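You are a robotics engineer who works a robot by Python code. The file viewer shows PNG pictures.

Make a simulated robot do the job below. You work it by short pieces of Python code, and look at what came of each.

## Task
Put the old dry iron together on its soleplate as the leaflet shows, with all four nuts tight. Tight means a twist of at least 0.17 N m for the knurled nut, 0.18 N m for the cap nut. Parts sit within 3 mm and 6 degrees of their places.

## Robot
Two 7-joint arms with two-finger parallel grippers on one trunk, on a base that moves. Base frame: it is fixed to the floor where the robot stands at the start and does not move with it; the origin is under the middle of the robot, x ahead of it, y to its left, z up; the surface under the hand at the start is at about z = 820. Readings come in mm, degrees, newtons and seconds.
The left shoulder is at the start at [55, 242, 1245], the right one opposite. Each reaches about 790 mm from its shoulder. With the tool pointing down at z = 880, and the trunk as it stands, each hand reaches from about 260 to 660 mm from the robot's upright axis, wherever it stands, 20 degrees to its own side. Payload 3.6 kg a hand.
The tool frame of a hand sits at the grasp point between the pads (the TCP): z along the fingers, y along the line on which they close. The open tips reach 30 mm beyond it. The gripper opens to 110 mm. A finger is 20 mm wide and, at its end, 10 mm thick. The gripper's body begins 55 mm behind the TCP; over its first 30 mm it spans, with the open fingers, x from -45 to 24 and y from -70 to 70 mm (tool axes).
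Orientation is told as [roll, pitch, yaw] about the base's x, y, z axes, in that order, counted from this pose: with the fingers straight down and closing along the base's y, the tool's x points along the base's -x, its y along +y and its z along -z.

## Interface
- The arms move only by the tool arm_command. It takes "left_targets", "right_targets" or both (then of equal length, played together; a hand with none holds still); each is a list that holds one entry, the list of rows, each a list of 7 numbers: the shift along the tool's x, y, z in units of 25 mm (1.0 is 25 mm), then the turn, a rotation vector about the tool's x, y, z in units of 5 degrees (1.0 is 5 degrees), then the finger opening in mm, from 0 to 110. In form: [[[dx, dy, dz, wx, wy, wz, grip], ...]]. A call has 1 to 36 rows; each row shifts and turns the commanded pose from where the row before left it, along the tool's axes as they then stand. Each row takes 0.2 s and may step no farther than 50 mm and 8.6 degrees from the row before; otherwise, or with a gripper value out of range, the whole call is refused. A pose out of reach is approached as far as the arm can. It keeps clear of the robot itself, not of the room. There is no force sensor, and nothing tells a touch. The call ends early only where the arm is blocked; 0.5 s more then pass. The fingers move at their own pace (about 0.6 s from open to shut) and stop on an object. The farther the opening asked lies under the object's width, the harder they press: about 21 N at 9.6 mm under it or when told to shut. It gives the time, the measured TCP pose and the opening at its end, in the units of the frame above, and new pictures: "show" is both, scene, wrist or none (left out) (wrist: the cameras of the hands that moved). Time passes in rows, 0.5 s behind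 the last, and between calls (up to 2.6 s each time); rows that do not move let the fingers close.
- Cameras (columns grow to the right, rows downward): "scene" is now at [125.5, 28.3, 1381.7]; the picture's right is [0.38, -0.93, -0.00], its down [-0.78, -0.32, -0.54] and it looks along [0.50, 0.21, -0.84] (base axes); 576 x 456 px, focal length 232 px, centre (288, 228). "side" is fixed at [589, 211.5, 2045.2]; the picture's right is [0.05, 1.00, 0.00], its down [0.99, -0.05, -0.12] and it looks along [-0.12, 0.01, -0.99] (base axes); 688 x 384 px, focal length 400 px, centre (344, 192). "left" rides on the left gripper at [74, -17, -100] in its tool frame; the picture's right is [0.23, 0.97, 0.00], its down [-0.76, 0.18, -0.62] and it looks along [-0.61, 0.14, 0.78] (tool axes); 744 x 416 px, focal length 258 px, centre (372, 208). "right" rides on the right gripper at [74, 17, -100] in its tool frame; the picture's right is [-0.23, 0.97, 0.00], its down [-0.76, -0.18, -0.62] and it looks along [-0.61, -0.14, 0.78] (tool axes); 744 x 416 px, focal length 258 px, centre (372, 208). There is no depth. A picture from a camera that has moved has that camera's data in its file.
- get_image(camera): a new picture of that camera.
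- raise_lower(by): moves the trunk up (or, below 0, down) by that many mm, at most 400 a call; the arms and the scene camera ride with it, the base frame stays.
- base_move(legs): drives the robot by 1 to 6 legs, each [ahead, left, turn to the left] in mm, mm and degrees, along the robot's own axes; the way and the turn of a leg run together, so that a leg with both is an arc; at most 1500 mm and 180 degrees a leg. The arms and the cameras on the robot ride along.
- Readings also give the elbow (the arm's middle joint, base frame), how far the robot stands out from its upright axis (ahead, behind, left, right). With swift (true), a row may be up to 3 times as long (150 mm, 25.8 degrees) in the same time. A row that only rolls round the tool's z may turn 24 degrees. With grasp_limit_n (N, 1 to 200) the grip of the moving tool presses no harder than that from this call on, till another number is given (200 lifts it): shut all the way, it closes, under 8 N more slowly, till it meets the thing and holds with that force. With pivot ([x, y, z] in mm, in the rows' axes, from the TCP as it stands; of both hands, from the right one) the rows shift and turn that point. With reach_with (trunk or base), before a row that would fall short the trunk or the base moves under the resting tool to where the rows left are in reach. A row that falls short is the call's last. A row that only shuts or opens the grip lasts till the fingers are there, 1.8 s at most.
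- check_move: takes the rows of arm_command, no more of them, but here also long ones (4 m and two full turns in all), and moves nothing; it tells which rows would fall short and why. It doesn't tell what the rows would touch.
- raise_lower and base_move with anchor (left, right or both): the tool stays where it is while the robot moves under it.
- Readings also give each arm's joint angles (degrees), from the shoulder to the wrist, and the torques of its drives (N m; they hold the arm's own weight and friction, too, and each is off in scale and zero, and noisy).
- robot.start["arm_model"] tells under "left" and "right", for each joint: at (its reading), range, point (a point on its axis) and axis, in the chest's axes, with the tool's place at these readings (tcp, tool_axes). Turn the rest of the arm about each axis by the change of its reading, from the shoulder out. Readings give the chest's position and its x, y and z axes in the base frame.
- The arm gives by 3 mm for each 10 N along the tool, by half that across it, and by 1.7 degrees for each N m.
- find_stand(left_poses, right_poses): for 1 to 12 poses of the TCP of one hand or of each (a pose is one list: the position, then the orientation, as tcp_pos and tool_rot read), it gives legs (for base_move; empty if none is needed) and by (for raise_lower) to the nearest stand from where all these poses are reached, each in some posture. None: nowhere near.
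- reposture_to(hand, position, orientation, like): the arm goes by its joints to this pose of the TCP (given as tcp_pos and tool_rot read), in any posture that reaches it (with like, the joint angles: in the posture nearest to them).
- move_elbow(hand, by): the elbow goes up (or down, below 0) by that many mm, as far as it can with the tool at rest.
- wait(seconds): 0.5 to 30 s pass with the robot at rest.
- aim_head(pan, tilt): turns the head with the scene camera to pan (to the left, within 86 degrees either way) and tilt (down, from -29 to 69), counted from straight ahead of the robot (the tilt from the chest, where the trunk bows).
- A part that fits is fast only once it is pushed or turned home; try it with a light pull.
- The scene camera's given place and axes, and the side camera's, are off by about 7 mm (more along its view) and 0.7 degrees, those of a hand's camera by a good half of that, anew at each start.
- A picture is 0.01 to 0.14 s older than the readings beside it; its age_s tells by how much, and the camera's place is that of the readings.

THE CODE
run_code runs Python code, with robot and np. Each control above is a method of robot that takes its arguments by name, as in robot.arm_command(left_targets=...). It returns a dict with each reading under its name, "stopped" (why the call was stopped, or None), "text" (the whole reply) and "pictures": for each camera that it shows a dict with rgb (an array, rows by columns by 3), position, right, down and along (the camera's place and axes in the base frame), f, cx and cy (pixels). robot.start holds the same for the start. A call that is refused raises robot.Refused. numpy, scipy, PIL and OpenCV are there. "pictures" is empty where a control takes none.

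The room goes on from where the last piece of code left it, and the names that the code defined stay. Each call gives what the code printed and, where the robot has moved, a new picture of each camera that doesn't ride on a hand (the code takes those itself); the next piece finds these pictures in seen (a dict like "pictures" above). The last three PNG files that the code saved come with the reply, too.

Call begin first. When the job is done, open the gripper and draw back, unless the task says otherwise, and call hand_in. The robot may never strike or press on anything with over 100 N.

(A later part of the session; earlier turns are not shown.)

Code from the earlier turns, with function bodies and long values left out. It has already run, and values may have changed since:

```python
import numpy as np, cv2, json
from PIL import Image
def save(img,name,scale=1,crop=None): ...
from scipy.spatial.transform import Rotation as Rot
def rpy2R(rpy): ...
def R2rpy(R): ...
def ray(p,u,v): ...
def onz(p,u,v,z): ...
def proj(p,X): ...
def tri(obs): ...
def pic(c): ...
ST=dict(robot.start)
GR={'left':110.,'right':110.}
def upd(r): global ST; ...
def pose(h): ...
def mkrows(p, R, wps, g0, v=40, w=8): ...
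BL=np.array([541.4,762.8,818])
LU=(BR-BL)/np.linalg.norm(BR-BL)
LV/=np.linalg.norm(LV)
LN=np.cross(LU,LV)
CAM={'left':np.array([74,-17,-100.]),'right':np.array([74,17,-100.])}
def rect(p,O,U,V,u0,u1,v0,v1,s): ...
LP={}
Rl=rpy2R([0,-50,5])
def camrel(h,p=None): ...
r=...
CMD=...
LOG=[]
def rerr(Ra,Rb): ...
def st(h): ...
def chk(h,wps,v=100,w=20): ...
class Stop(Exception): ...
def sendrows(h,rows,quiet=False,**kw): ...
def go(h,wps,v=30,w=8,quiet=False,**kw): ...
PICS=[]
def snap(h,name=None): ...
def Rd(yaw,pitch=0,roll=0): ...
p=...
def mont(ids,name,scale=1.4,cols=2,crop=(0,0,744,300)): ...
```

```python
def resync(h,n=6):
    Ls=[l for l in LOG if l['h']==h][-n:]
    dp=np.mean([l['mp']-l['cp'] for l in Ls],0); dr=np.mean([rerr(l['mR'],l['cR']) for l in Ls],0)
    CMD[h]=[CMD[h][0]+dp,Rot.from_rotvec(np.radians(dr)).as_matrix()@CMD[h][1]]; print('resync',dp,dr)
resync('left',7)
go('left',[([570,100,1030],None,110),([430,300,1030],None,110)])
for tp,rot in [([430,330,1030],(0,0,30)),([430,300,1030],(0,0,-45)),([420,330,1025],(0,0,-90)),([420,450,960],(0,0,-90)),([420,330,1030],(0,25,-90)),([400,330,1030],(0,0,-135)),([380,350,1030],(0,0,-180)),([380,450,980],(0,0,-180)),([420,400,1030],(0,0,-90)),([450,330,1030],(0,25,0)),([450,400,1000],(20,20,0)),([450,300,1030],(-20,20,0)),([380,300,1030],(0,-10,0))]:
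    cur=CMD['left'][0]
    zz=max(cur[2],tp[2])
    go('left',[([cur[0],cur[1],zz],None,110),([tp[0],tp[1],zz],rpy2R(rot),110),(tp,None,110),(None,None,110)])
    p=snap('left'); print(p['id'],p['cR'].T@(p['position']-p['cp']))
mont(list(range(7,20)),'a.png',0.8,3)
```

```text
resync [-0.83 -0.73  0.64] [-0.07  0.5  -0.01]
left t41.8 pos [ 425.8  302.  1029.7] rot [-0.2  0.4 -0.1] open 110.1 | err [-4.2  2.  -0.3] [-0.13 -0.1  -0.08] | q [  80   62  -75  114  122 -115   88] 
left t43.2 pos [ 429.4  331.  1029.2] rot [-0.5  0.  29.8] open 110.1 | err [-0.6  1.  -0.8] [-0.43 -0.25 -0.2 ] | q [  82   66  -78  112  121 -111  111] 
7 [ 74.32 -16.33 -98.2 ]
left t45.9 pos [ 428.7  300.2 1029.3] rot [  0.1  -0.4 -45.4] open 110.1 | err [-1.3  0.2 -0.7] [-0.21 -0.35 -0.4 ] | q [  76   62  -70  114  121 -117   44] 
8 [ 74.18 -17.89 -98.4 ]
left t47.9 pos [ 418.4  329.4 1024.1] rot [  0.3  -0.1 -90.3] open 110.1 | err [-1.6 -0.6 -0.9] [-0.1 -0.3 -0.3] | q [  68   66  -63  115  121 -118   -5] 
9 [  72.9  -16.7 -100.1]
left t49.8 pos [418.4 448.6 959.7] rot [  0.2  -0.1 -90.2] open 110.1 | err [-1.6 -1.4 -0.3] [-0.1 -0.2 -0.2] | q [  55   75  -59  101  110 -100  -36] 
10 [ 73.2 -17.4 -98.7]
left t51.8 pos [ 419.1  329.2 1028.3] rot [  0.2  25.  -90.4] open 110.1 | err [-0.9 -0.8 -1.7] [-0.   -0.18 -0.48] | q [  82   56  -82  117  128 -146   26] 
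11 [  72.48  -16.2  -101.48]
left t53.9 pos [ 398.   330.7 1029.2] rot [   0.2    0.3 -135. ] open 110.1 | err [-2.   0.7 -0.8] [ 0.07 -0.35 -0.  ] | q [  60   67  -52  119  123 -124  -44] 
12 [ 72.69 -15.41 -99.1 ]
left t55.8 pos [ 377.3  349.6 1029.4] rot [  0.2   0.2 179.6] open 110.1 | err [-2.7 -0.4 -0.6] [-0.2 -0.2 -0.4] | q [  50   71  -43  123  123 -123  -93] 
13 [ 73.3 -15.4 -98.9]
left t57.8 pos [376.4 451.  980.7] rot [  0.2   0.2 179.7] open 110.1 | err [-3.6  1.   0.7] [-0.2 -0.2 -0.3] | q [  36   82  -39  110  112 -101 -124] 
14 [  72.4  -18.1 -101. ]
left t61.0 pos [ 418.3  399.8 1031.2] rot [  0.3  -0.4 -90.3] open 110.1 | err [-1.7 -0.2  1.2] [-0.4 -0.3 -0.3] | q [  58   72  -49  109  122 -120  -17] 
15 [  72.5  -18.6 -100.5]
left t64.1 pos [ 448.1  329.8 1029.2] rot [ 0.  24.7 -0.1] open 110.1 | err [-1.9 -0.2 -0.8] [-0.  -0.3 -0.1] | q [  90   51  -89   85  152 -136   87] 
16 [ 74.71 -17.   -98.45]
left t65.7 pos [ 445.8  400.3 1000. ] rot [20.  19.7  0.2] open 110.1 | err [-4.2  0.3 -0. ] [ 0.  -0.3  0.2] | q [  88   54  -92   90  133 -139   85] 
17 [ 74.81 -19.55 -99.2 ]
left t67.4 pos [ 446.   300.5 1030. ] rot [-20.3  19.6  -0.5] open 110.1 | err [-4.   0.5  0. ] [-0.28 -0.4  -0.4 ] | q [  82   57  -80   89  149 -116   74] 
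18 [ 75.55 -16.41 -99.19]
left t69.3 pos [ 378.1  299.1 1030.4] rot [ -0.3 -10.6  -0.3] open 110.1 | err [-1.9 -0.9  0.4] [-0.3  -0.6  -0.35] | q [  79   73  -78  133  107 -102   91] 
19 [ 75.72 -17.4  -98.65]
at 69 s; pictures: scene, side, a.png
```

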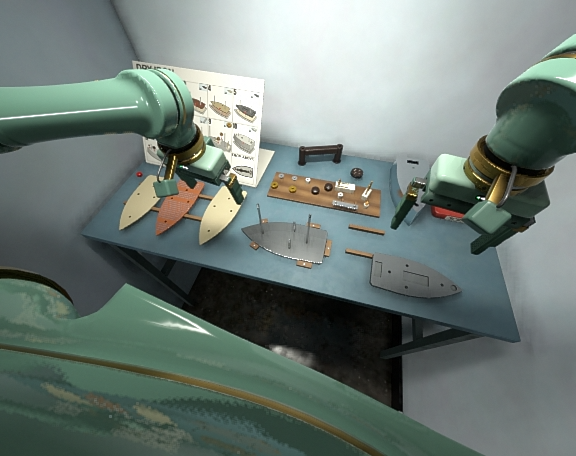

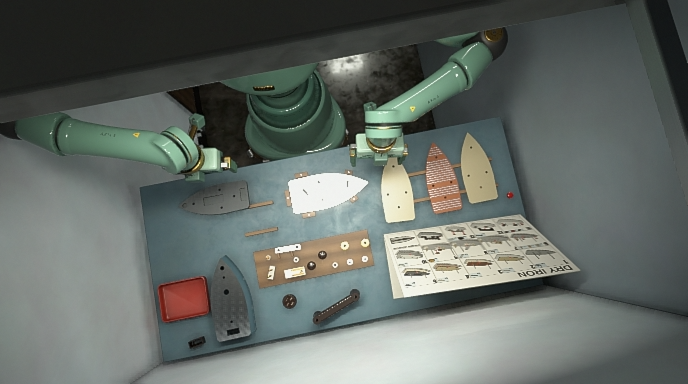

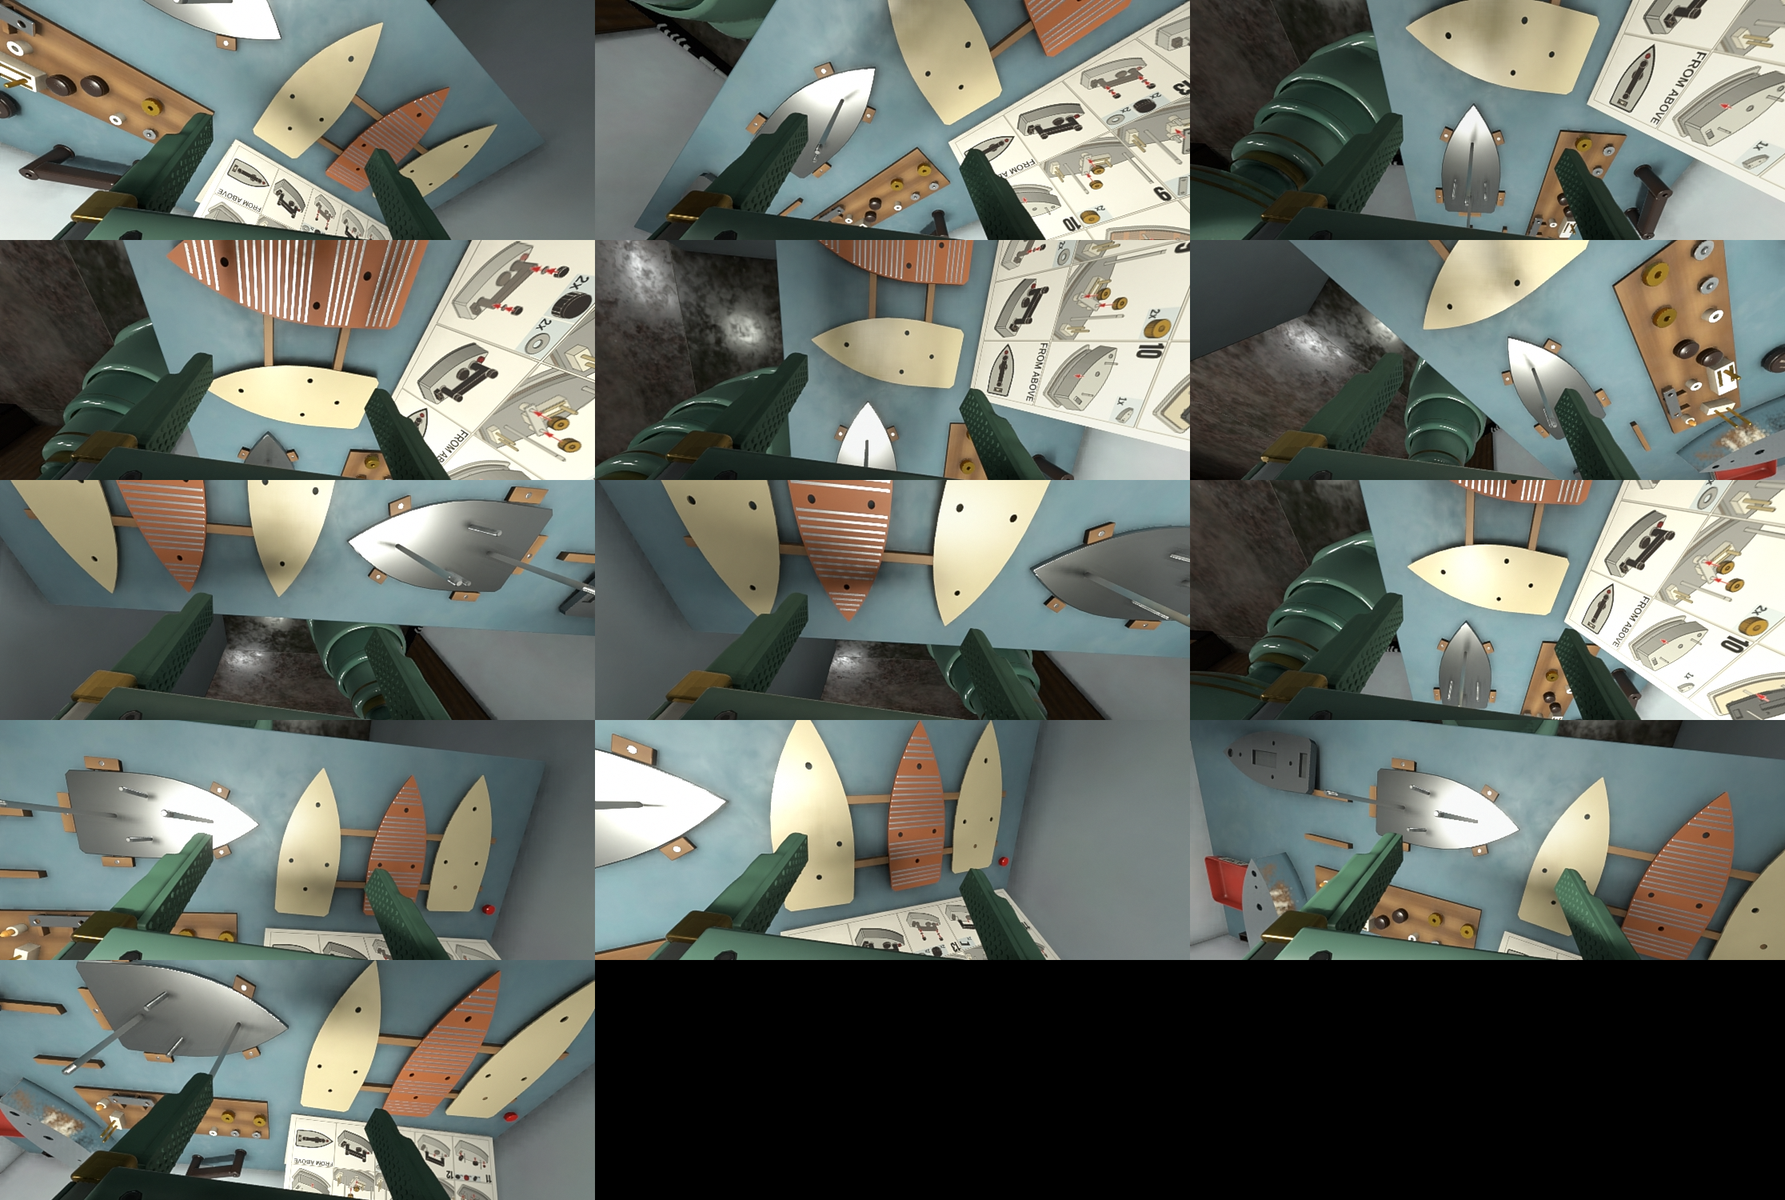

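```python
from scipy.optimize import least_squares
def camR(p): return np.stack([p['right'],p['down'],p['along']],1)
def ortho(M):
    U,_,V=np.linalg.svd(M); return U@V
Ms=[p['mR'].T@camR(p) for p in PICS]
RN={'left':ortho(np.mean(Ms,0))}
print(np.round(RN['left'],4).tolist(), np.std([rerr(ortho(M),RN['left']) for M in Ms],0))
ts=np.array([p['mR'].T@(p['position']-p['mp']) for p in PICS]); print(ts.mean(0),ts.std(0))
TN={'left':ts.mean(0)}
man={'A0':[(2,710,50),(3,981,191),(4,1184,196)],'A1':[(2,624,267),(3,874,331),(1,359,232)],'A2':[(2,749,286),(3,963,344),(1,498,253)],'A3':[(2,679,356),(3,895,394),(5,1139,154)],
'B0':[(1,787,25),(2,1086,81),(3,1241,210)],'B1':[(1,696,260),(2,936,293),(0,398,171)],'B2':[(1,824,270),(2,1054,302),(0,543,183)],'B3':[(1,751,348),(3,1111,407),(4,1264,410)],
'C0':[(1,1120,25),(2,1397,80),(3,1460,208)],'C1':[(1,956,258),(2,1182,291),(0,687,170)],'C2':[(1,1079,268),(2,1297,300),(0,827,182)],'C3':[(1,983,346),(2,1185,372),(0,749,276)],
'S0':[(3,378,60),(4,611,66)],'S1':[(3,315,199),(4,517,204)],'S2':[(3,705,141),(4,917,147)],'S3':[(3,700,303),(4,875,307),(2,385,227),(6,1193,28)],'S4':[(4,628,321),(2,62,249),(6,779,59)]}
F={}
for k,o in man.items():
    X,e=tri([(PICS[i],u/2,v/2) for i,u,v in o]); F[k]=X; print(k,X,np.abs(e).max())
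# static mask of the gripper for the left camera when open
```

```text
[[0.2269, -0.7605, -0.6084], [0.9739, 0.1775, 0.1413], [0.0005, -0.6246, 0.781]] [0.07 0.12 0.08]
[  73.05  -17.35 -100.01] [1.49 1.63 1.01]
A0 [371.23 362.2  838.83] 1.1
A1 [457.63 339.27 840.27] 0.8
A2 [454.2  395.46 839.34] 0.8
A3 [496.84 369.68 840.43] 1.7
B0 [349.92 495.74 839.66] 1.3
B1 [436.8  479.36 842.68] 0.7
B2 [428.77 534.75 842.02] 0.5
B3 [475.02 513.28 839.48] 1.0
C0 [323.85 607.76 836.72] 1.8
C1 [411.29 589.87 840.14] 0.7
C2 [403.16 645.56 839.62] 0.6
C3 [448.88 624.08 839.93] 0.5
S0 [381.34  79.06 839.61] 1.5
S1 [450.54  36.73 839.59] 1.1
S2 [380.75 223.09 838.13] 1.0
S3 [464.85 236.23 834.9 ] 0.9
S4 [505.9   97.04 836.06] 0.8
at 69 s; pictures: none, as the robot has not moved
```

```python
from scipy import ndimage as ndi
EX,EY,EZ=np.eye(3)
def rawpose(p):
    # best tool pose from readings (tcp reading and camera reading averaged)
    h=p['h']; Rt=ortho(p['mR']+camR(p)@RN[h].T)
    t=0.5*(p['mp']+p['position']-Rt@TN[h])
    return t,Rt
HE={'left':np.zeros(6),'right':np.zeros(6)}
def mkcam(p,t,Rt,he=None):
    h=p['h']; he=HE[h] if he is None else he
    Rc=Rt@RN[h]@Rot.from_rotvec(np.radians(he[3:6])).as_matrix()
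    return dict(rgb=p['rgb'],position=t+Rt@(TN[h]+he[:3]),right=Rc[:,0],down=Rc[:,1],along=Rc[:,2],f=FOC[h],cx=p['cx'],cy=p['cy'],t=t,R=Rt,h=h,id=p.get('id'))
FOC={'left':258.5,'right':258.5}
def cam(p):
    if isinstance(p,(int,np.integer)): p=PICS[p]
    if 'pose' in p: return mkcam(p,*p['pose'])
    return mkcam(p,*rawpose(p))
def patch(c,X,rad,s=5,U=EX,V=EY,interp=cv2.INTER_CUBIC):
    g=(np.arange(int(2*rad*s))+0.5)/s-rad
    W=X+g[:,None,None]*U+g[None,:,None]*V
    uv=proj(c,W).astype(np.float32)
    ok=(uv[...,0]>1)&(uv[...,0]<743)&(uv[...,1]>1)&(uv[...,1]<415)&((W-c['position'])@c['along']>20)
    return cv2.remap(c['rgb'],uv[...,0]-0.5,uv[...,1]-0.5,interp).astype(float),g,ok
def blob(c,X,r,rad=None,search=4,U=EX,V=EY,dbg=False,mode='abs'):
    rad=rad or r+2.5
    im,g,ok=patch(c,X,rad+search,5,U,V)
    cx=cy=0.
    GX,GY=np.meshgrid(g,g,indexing='ij')
    for it in range(6):
        rr=np.hypot(GX-cx,GY-cy)
        rin=(rr>rad-0.9)&(rr<rad+0.1)
        if it<2: rin=(rr>rad-0.9)&(rr<rad+1.5)
        if not ok[rr<rad].all(): return None
        bg=np.median(im[rin],0)
        d=np.linalg.norm(im-bg,axis=2) if mode=='abs' else (bg-im).sum(2) if mode=='dark' else (im-bg)[...,2]
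        top=np.percentile(d[rr<(r if it>1 else r+search*0.7)],80 if it>1 else 92)
        if top<25: return None
        m=(d>0.5*top)&(rr<rad+(search if it==0 else 0))
        lab,n=ndi.label(m)
        if n==0: return None
        sc=[np.sum((lab==i+1)*np.exp(-rr**2/(2*(r+1)**2))) for i in range(n)]
        m=ndi.binary_fill_holes(lab==np.argmax(sc)+1)
        cx,cy=GX[m].mean(),GY[m].mean()
    req=np.sqrt(m.sum()/25/np.pi)
    ev=np.sqrt(np.linalg.eigvalsh(np.cov(GX[m],GY[m])))*2
    noise=np.percentile(d[rin],90)/top
    Xn=X+cx*U+cy*V
    good=abs(req-r)<0.25*r+0.1 and ev[1]/ev[0]<1.35 and noise<0.45 and np.hypot(cx,cy)<search+0.5
    if dbg: print(Xn,req,ev,noise,good)
    if not good: return None
    return proj(c,Xn),Xn,req
def detect(ids,keys,search=5):
    O=[]
    for i in ids:
        c=cam(i)
        for k in keys:
            b=blob(c,F[k],FR[k],search=search,mode='bright' if k[0]=='S' else 'abs')
            if b: O.append((i,k,b[0],b[2]))
    return O
FR={k:(3.2 if k[0]=='S' else 3.8) for k in F}
OBS=detect(range(20),F)
print(len(OBS))
for k in F: print(k,len([o for o in OBS if o[1]==k]),np.median([o[3] for o in OBS if o[1]==k]))
def BA(OBS,hands,fixF=(),freef=False,sp=0.7,sr=0.06,spx=0.25):
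    ids=sorted({o[0] for o in OBS}); ks=[k for k in sorted({o[1] for o in OBS}) if k not in fixF]
    raw={i:rawpose(PICS[i]) for i in ids}
    by={i:[o for o in OBS if o[0]==i] for i in ids}
    nh=7*len(hands)
    def unpack(x):
        he={h:x[7*j:7*j+7] for j,h in enumerate(hands)}
        FF=dict(F); FF.update({k:x[nh+3*j:nh+3*j+3] for j,k in enumerate(ks)})
        d=x[nh+3*len(ks):].reshape(-1,6)
        return he,FF,d
    def res(x):
        he,FF,d=unpack(x); out=[]
        for j,i in enumerate(ids):
            t,Rt=raw[i]; h=PICS[i]['h']
            c=mkcam(PICS[i],t+d[j,:3],Rot.from_rotvec(np.radians(d[j,3:])).as_matrix()@Rt,he[h][:6] if h in he else None)
            if h in he: c['f']=258.5+he[h][6]
            out.append(((proj(c,np.array([FF[o[1]] for o in by[i]]))-np.array([o[2] for o in by[i]]))/spx).ravel())
        out+= [(d[:,:3]/sp).ravel(),(d[:,3:]/sr).ravel()]+[he[h]/np.array([5,5,5,1,1,1,3 if freef else 0.01]) for h in hands]
        return np.concatenate(out)
    x0=np.concatenate([np.r_[HE[h],0] for h in hands]+[F[k] for k in ks]+[np.zeros(6*len(ids))])
    s=least_squares(res,x0,loss='soft_l1',f_scale=2,x_scale='jac')
    he,FF,d=unpack(s.x)
    cov=np.linalg.inv(s.jac.T@s.jac)
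    n=2*len(OBS); print('px rms',np.sqrt(np.mean(s.fun[:n]**2))*spx,'pose corr',d.std(0))
    for j,h in enumerate(hands): print(h,he[h],'sd',np.sqrt(np.diag(cov))[7*j:7*j+7]); HE[h]=he[h][:6].copy(); FOC[h]=258.5+he[h][6]
    F.update(FF)
    for j,i in enumerate(ids): PICS[i]['pose']=(raw[i][0]+d[j,:3],Rot.from_rotvec(np.radians(d[j,3:])).as_matrix()@raw[i][1])
    return s
s=BA(OBS,['left'])
OBS=detect(range(20),F,3); print(len(OBS))
s=BA(OBS,['left'],freef=True)
s=BA(OBS,['left'])
for k in F: print(k,F[k])
```

```text
135
A0 8 3.3308307188905273
A1 9 3.215385684991696
A2 11 3.2232956248285585
A3 14 3.1229810689768893
B0 9 3.411364747264559
B1 10 3.2469092358862524
B2 9 3.2232956248285585
B3 8 3.216264488211142
C0 6 3.1018773372178687
C1 10 3.0870397108536927
C2 8 3.0663598311391356
C3 9 3.413230410377644
S0 2 2.869781076081782
S1 2 2.5865492701993724
S2 7 2.859055416951505
S3 11 2.859055416951505
S4 2 2.8837648010391224
px rms 0.05113942822278211 pose corr [0.31 0.44 0.32 0.01 0.01 0.02]
left [ 3.3   0.29  7.13 -0.05  0.15  0.25  0.  ] sd [0.58 0.46 0.98 0.1  0.07 0.07 0.01]
179
px rms 0.05804147672086842 pose corr [0.4  0.4  0.31 0.02 0.01 0.02]
left [ 3.19  0.39  7.02 -0.02  0.15  0.25  0.09] sd [0.45 0.28 0.94 0.06 0.05 0.06 0.42]
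px rms 0.058190957630030966 pose corr [0.4  0.4  0.31 0.02 0.01 0.02]
left [ 3.13  0.4   7.08 -0.02  0.15  0.25  0.  ] sd [0.37 0.27 0.91 0.06 0.05 0.06 0.01]
A0 [367.21 364.49 833.97]
A1 [452.83 342.04 834.15]
A2 [449.18 397.88 834.01]
A3 [492.89 372.71 834.06]
B0 [345.99 497.67 834.86]
B1 [433.04 481.73 834.95]
B2 [425.15 537.16 834.95]
B3 [470.67 515.3  835.05]
C0 [320.35 607.55 833.77]
C1 [407.51 592.13 833.82]
C2 [399.37 647.45 833.83]
C3 [444.99 626.04 833.96]
S0 [377.79  80.53 827.54]
S1 [448.09  37.36 827.04]
S2 [377.27 226.61 828.16]
S3 [460.9  238.83 827.92]
S4 [502.57  99.15 827.57]
at 69 s; pictures: none, as the robot has not moved
```

```python
def ortho_im(c,X,ru,rv=None,s=6,U=EX,V=EY,grid=10,marks=(),lab=True,gain=1):
    # picture: up = +U, left = +V (seen from above with U=x, V=y)
    rv=rv or ru; X=np.array(X,float)
    a=ru-(np.arange(int(2*ru*s))+0.5)/s; b=rv-(np.arange(int(2*rv*s))+0.5)/s
    W=X+a[:,None,None]*U+b[None,:,None]*V
    uv=proj(c,W).astype(np.float32)
    im=cv2.remap(c['rgb'],uv[...,0]-0.5,uv[...,1]-0.5,cv2.INTER_CUBIC)
    if gain!=1: im=(255*(im/255.)**(1/gain)).astype(np.uint8)
    if grid:
        ov=im.copy()
        base=(U is EX and V is EY); u0,v0=(X[0],X[1]) if base else (0,0)
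        for u in np.arange(np.ceil((u0-ru)/grid)*grid,u0+ru,grid):
            r_=int(round((ru-(u-u0))*s-0.5)); cv2.line(ov,(0,r_),(im.shape[1],r_),(0,255,255),1)
            if lab: cv2.putText(im,f'{u:.0f}',(2,r_-2),0,0.4,(255,255,0),1);cv2.putText(ov,f'{u:.0f}',(2,r_-2),0,0.4,(255,255,0),1)
        for v in np.arange(np.ceil((v0-rv)/grid)*grid,v0+rv,grid):
            c_=int(round((rv-(v-v0))*s-0.5)); cv2.line(ov,(c_,0),(c_,im.shape[0]),(0,255,255),1)
            if lab: cv2.putText(im,f'{v:.0f}',(c_+2,12),0,0.4,(255,255,0),1);cv2.putText(ov,f'{v:.0f}',(c_+2,12),0,0.4,(255,255,0),1)
        im=cv2.addWeighted(im,0.7,ov,0.3,0)
    for m in marks:
        M,r=m[0],m[1]; d=np.array(M)-X
        cv2.circle(im,(int(((rv-d@V)*s-0.5)*16),int(((ru-d@U)*s-0.5)*16)),int(r*s*16),m[2] if len(m)>2 else (255,0,255),1,cv2.LINE_AA,4)
    return im
def view(c,crop=(0,0,744,416),s=2,pts=(),polys=(),ticks=True,gain=1):
    x0,y0,x1,y1=[int(v) for v in crop]
    im=np.array(Image.fromarray(c['rgb']).crop((x0,y0,x1,y1)).resize((int((x1-x0)*s),int((y1-y0)*s)),Image.BICUBIC))
    if gain!=1: im=(255*(im/255.)**(1/gain)).astype(np.uint8)
    T=lambda X:(((proj(c,np.array(X,float))-[x0,y0])*s-0.5)*16).astype(np.int32)
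    for P in pts: cv2.circle(im,tuple(int(v) for v in T(P)),24,(255,0,255),-1,cv2.LINE_AA,4)
    for i,P in enumerate(polys):
        col=[(255,0,255),(0,255,0),(255,255,0),(0,255,255)][0]
        if isinstance(P,tuple): P,col=P
        cv2.polylines(im,[T(P)],False,col,1,cv2.LINE_AA,4)
    if ticks:
        stp=10 if s>=4 else 50
        for x in range(-(-x0//stp)*stp,x1,stp): cv2.line(im,(int((x-x0)*s),0),(int((x-x0)*s),6),(255,255,0),1); cv2.putText(im,str(x),(int((x-x0)*s)+2,16),0,0.35,(255,255,0),1)
        for y in range(-(-y0//stp)*stp,y1,stp): cv2.line(im,(0,int((y-y0)*s)),(6,int((y-y0)*s)),(255,255,0),1); cv2.putText(im,str(y),(8,int((y-y0)*s)+4),0,0.35,(255,255,0),1)
    return im
def circ(X,r,U=EX,V=EY):
    a=np.linspace(0,2*np.pi,41); return np.array(X)+r*np.cos(a)[:,None]*U+r*np.sin(a)[:,None]*V
def fingers(c,op,ztip=30):
    out=[]
    for sg in (1,-1):
        y=sg*op/2
        out.append(np.array([c['t']+c['R']@np.array(q) for q in [(10,y,-20),(10,y,ztip),(-10,y,ztip),(-10,y,-20)]]))
        out.append(np.array([c['t']+c['R']@np.array(q) for q in [(10,y,ztip),(10,y+sg*10,ztip),(10,y+sg*10,10)]]))
    return out
def tile(ims,cols):
    H=max(i.shape[0] for i in ims);W=max(i.shape[1] for i in ims)
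    ims=[np.pad(i,((0,H-i.shape[0]+3),(0,W-i.shape[1]+3),(0,0))) for i in ims]
    while len(ims)%cols: ims.append(ims[0]*0)
    return np.vstack([np.hstack(ims[i:i+cols]) for i in range(0,len(ims),cols)])
c=cam(2)
save(view(c,(170,120,570,300),4,polys=fingers(c,110.1),gain=1.6),'a.png')
def frame2(a,b):
    U=(a-b);U[2]=0;U/=np.linalg.norm(U);return U,np.cross(EZ,U)
U,V=frame2(F['A0'],F['A3'])
save(ortho_im(cam(16),F['A3']+U*42,140,65,5,U,V),'b.png')
save(tile([view(cam(3),(100,60,340,200),5),view(cam(4),(260,60,500,200),5)],1),'c.png')
```

```text
at 69 s; pictures: a.png, b.png, c.png
```

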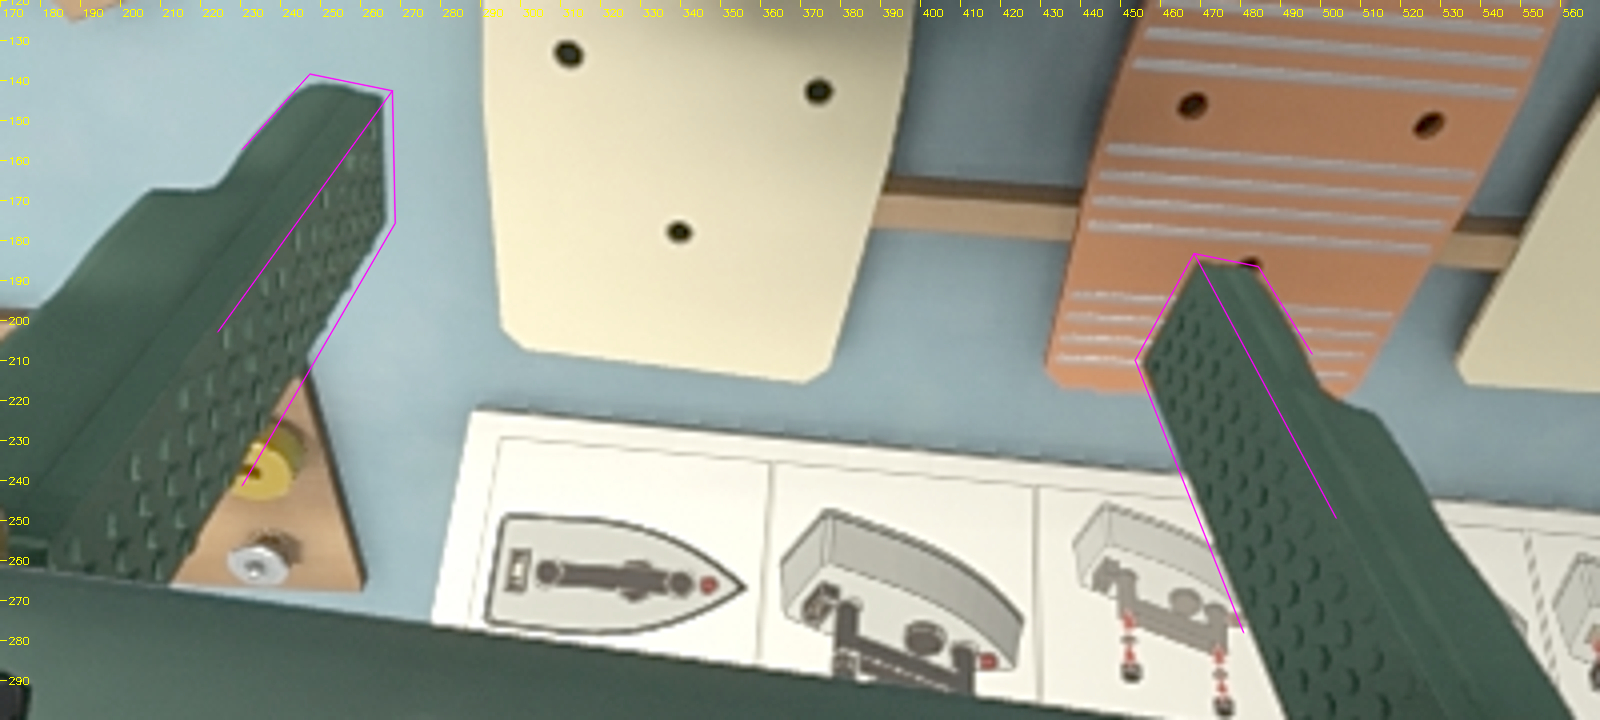

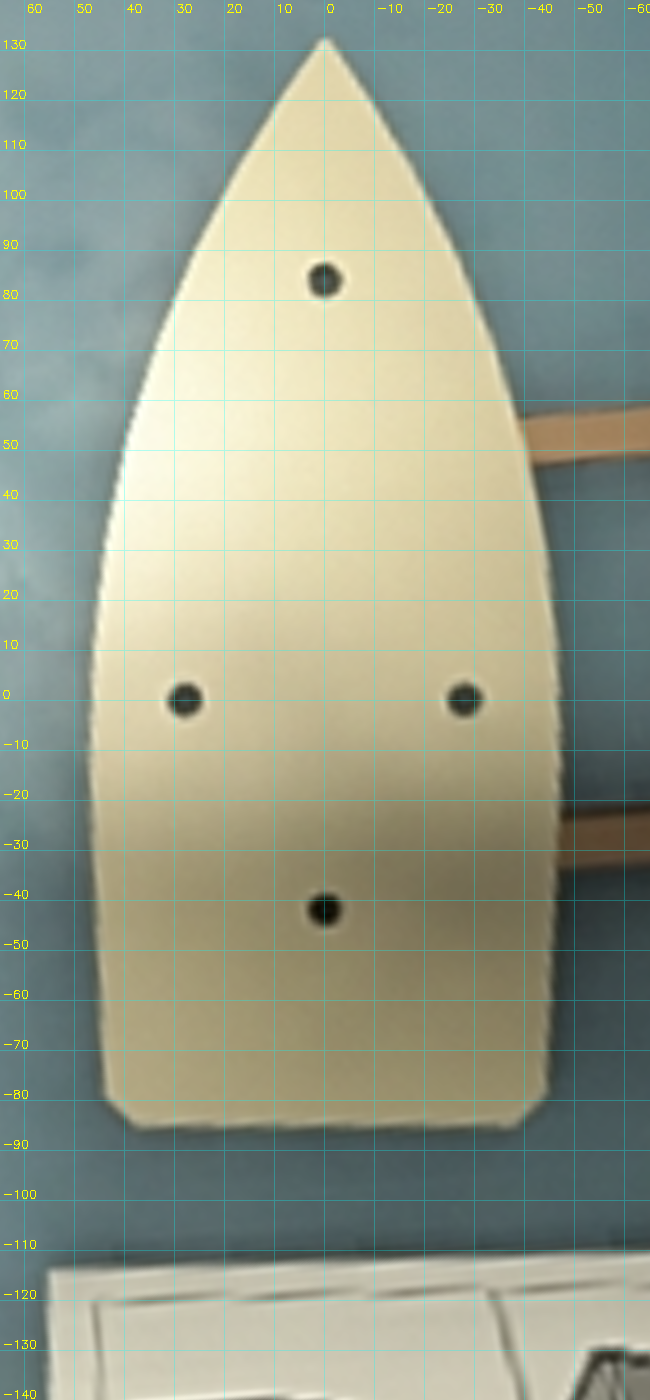

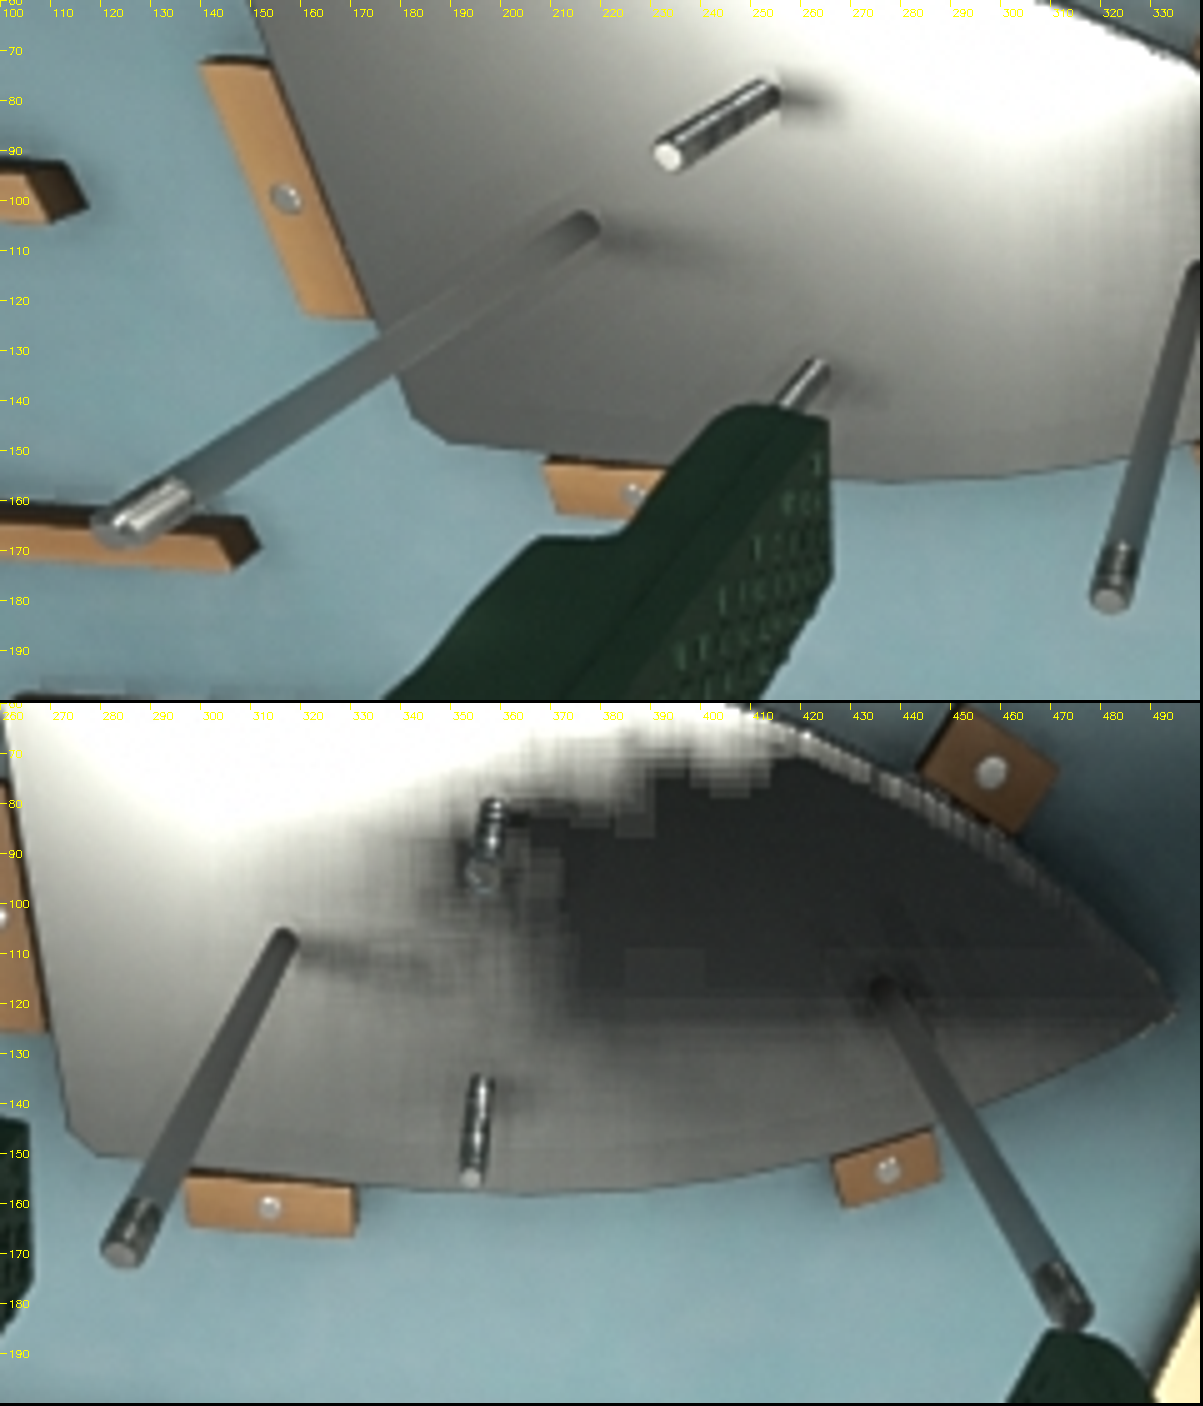

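```python
def tr(*o):
    X,e=tri([(cam(i),u,v) for i,u,v in o]); print(X,'res',np.abs(e).max()); return X
TR=tr((3,122.5,165.5),(4,284.3,169.8))
TF=tr((3,322,179.7),(4,474.3,182.5))
TS1=tr((3,234,91.3),(4,356.3,95))
tr((3,216.3,105),(4,317.2,107.6))
U,V=frame2(TF,TR); print(np.linalg.norm(TF-TR),np.degrees(np.arctan2(U[1],U[0])))
O=TR+U*42
TS2=O-V*28; TS2[2]=TS1[2]; print(O+V*28,TS2)
def studs_polys(sp,tops):
    out=[]
    for P,z in zip(sp,tops):
        out+= [circ([P[0],P[1],z],1.5),circ([P[0],P[1],830],2.5)]
    return out
ims=[]
for i in [8,9,13,16,18,19]:
    c=cam(i)
    for P in (TF,TR,TS1,TS2):
        uv=proj(c,P)
        if 0<uv[0]<744 and 0<uv[1]<300: ims.append(view(c,(uv[0]-15,uv[1]-15,uv[0]+15,uv[1]+15),10,polys=[circ(P,1.5)]))
        else: ims.append(np.zeros((300,300,3),np.uint8))
save(tile(ims,4),'a.png')
```

```text
[438.8   96.65 957.92] res 0.4
[421.16 221.24 957.37] res 0.2
[406.13 133.84 873.53] res 0.2
[438.34  97.33 832.  ] res 0.1
125.83734196123297 98.05818162692562
[405.19 134.31 957.92] [460.63 142.16 873.53]
at 69 s; pictures: a.png
```

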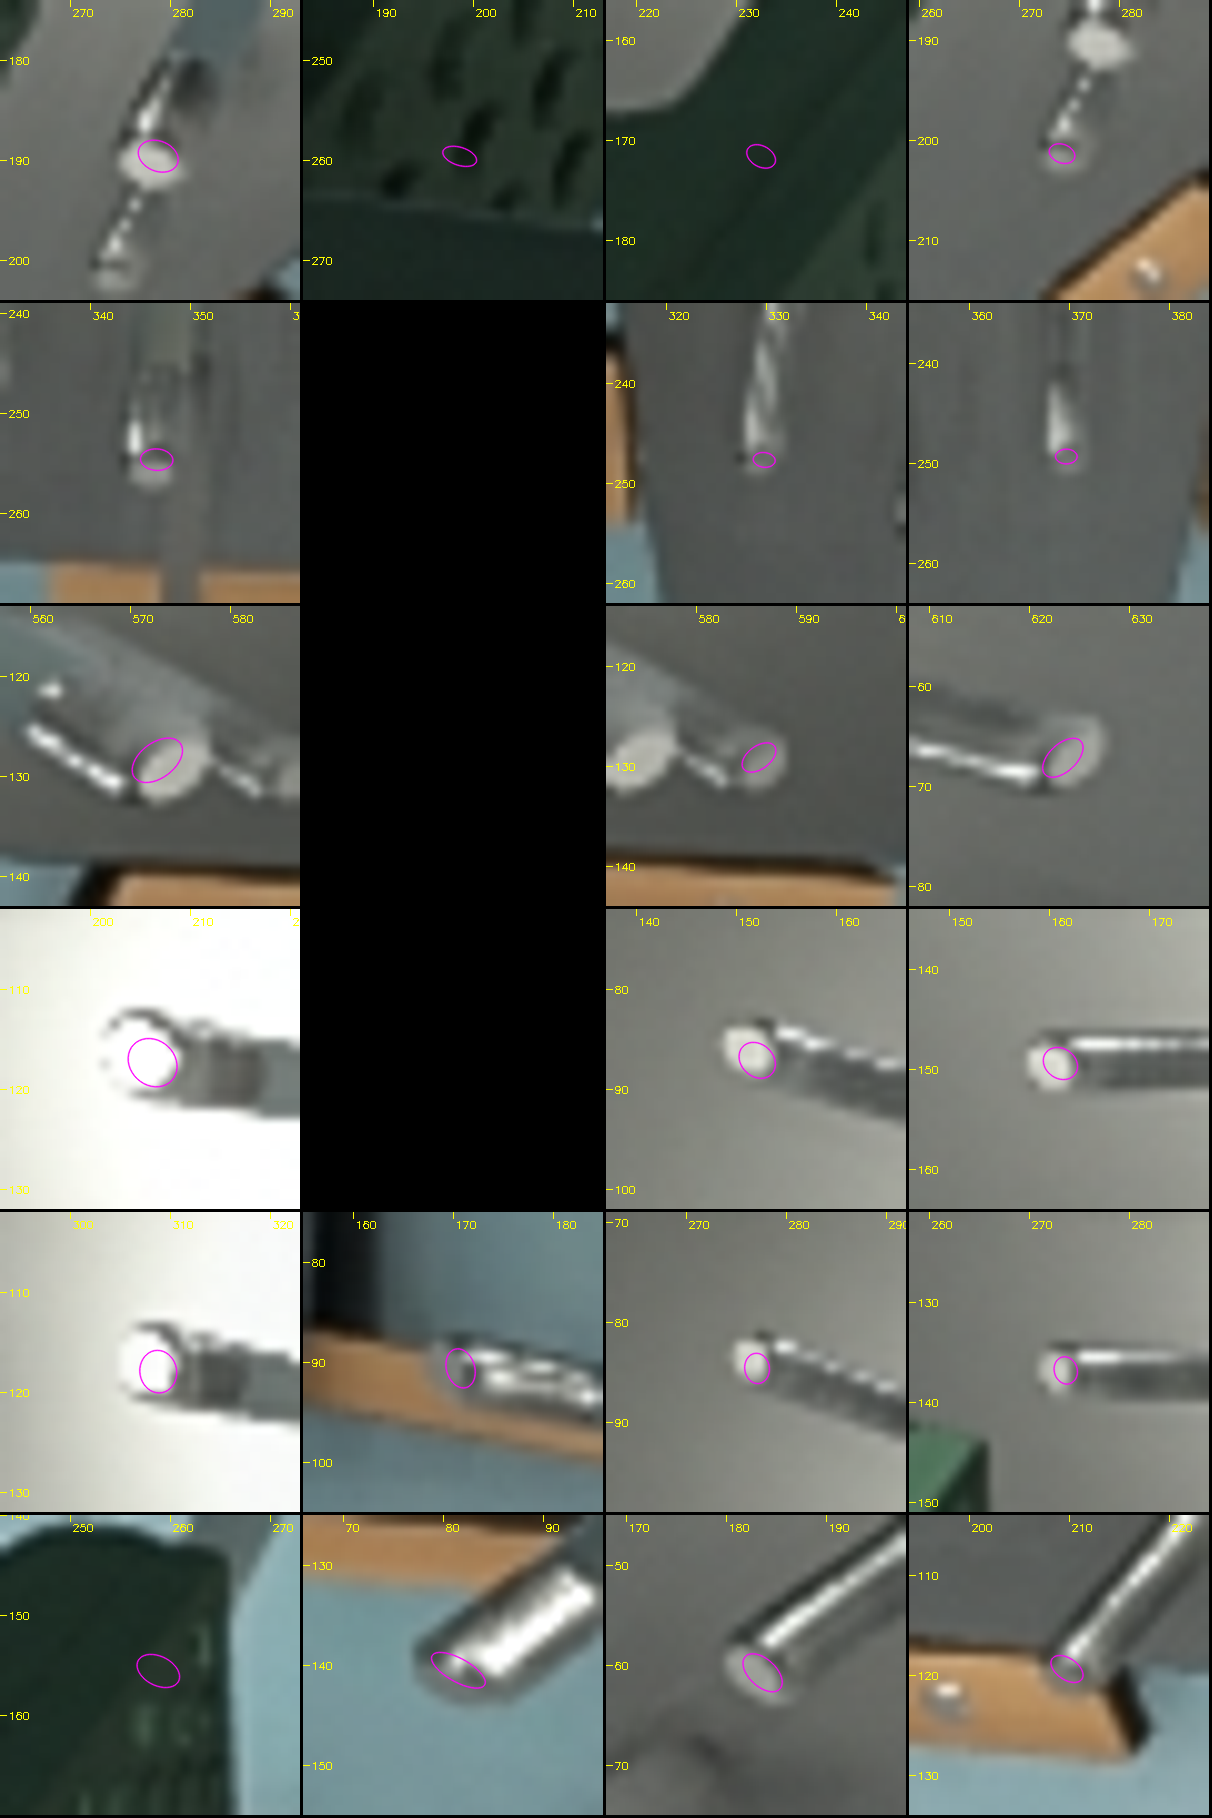

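```python
SO={'F':[(3,322,179.7),(4,474.3,182.5),(8,278.2,190.3),(13,574,128.9),(16,205.3,116.9),(18,307.8,117.5)],
'R':[(3,122.5,165.5),(4,284.3,169.8)],
'1':[(3,234,91.3),(4,356.3,95),(13,586.6,129.4),(16,151.2,86.4),(18,276.5,84),(19,182.8,60.8)],
'2':[(4,354.3,155),(8,274.7,201.3),(13,624.4,66.4),(16,160.3,149.7),(18,272.8,136.8)]}
T={k:tr(*o) for k,o in SO.items()}
LOC={'F':(84,0),'R':(-42,0),'1':(0,28),'2':(0,-28)}
def fit2d(P,Q,w=None):
    P=np.array(P,float)[:,:2];Q=np.array(Q,float)[:,:2]
    pc,qc=P.mean(0),Q.mean(0);a,b=P-pc,Q-qc
    th=np.arctan2((a[:,0]*b[:,1]-a[:,1]*b[:,0]).sum(),(a*b).sum())
    M=np.array([[np.cos(th),-np.sin(th)],[np.sin(th),np.cos(th)]]);o=qc-M@pc
    return o,np.degrees(th),Q-(P@M.T+o)
IO,IY,e=fit2d([LOC[k] for k in LOC],[T[k] for k in LOC]);print(IO,IY,e)
r=chk('left',[([400,250,1130],None,110),([380,150,1200],rpy2R([0,-60,-90]),110)])
```

```text
[421.01 220.93 958.  ] res 0.6
[438.8   96.65 957.92] res 0.4
[405.86 133.83 874.37] res 0.4
[460.97 142.13 874.02] res 0.5
[433.17 137.99] 98.27662336655071 [[-0.07 -0.19]
 [-0.42  0.22]
 [ 0.4  -0.13]
 [ 0.1   0.1 ]]
every row is in reach
at 69 s; pictures: scene, side
```

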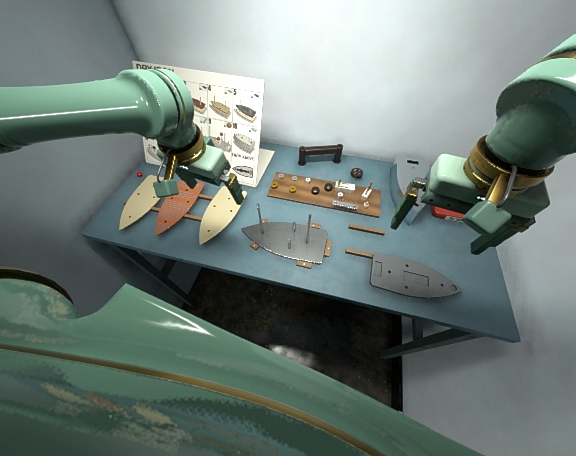

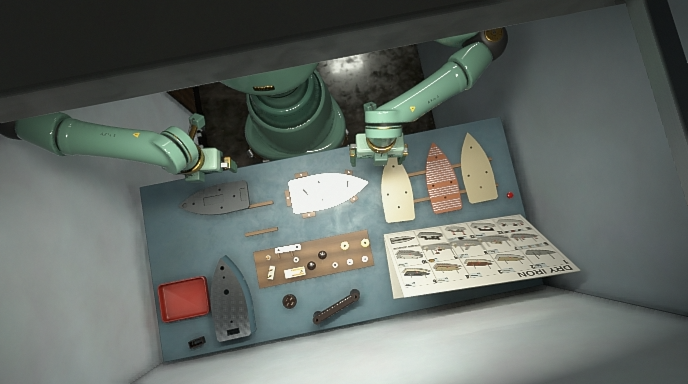

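```python
go('left',[([400,250,1130],None,110),([390,70,1210],rpy2R([0,-65,-90]),110),(None,None,110)])
p=snap('left');c=cam(p)
t,R=pose('right')
a=ortho_im(c,t-R[:,2]*70,120,120,4,-R[:,2],R[:,0],gain=1.5)
go('right',[(None,Rd(-90),110),(None,None,110)])
p=snap('left');c=cam(p)
t,R=pose('right')
b=ortho_im(c,t-R[:,2]*70,120,120,4,-R[:,2],R[:,1],gain=1.5)
save(tile([a,b],2),'a.png')
save(tile([view(cam(20),(150,0,600,300),2,gain=1.5),view(cam(21),(150,0,600,300),2,gain=1.5)],2)[::-1,::-1].copy(),'b.png')
```

```text
left t73.4 pos [ 387.2   68.9 1209.6] rot [  1.5 -65.3 -91.6] open 110.1 | err [-2.8 -1.1 -0.4] [-0.31 -0.63 -0.24] | q [ 64  47 -41 124 129 -71  -4] 
right t76.4 pos [ 394.4 -118.  1093.2] rot [  0.    0.1 -90. ] open 110.3 | err [ 1.1  0.6 -0.3] [ 0.1  0.  -0. ] | q [ 104   36  -93  117 -117  108  -43]
at 76 s; pictures: scene, side, a.png, b.png
```

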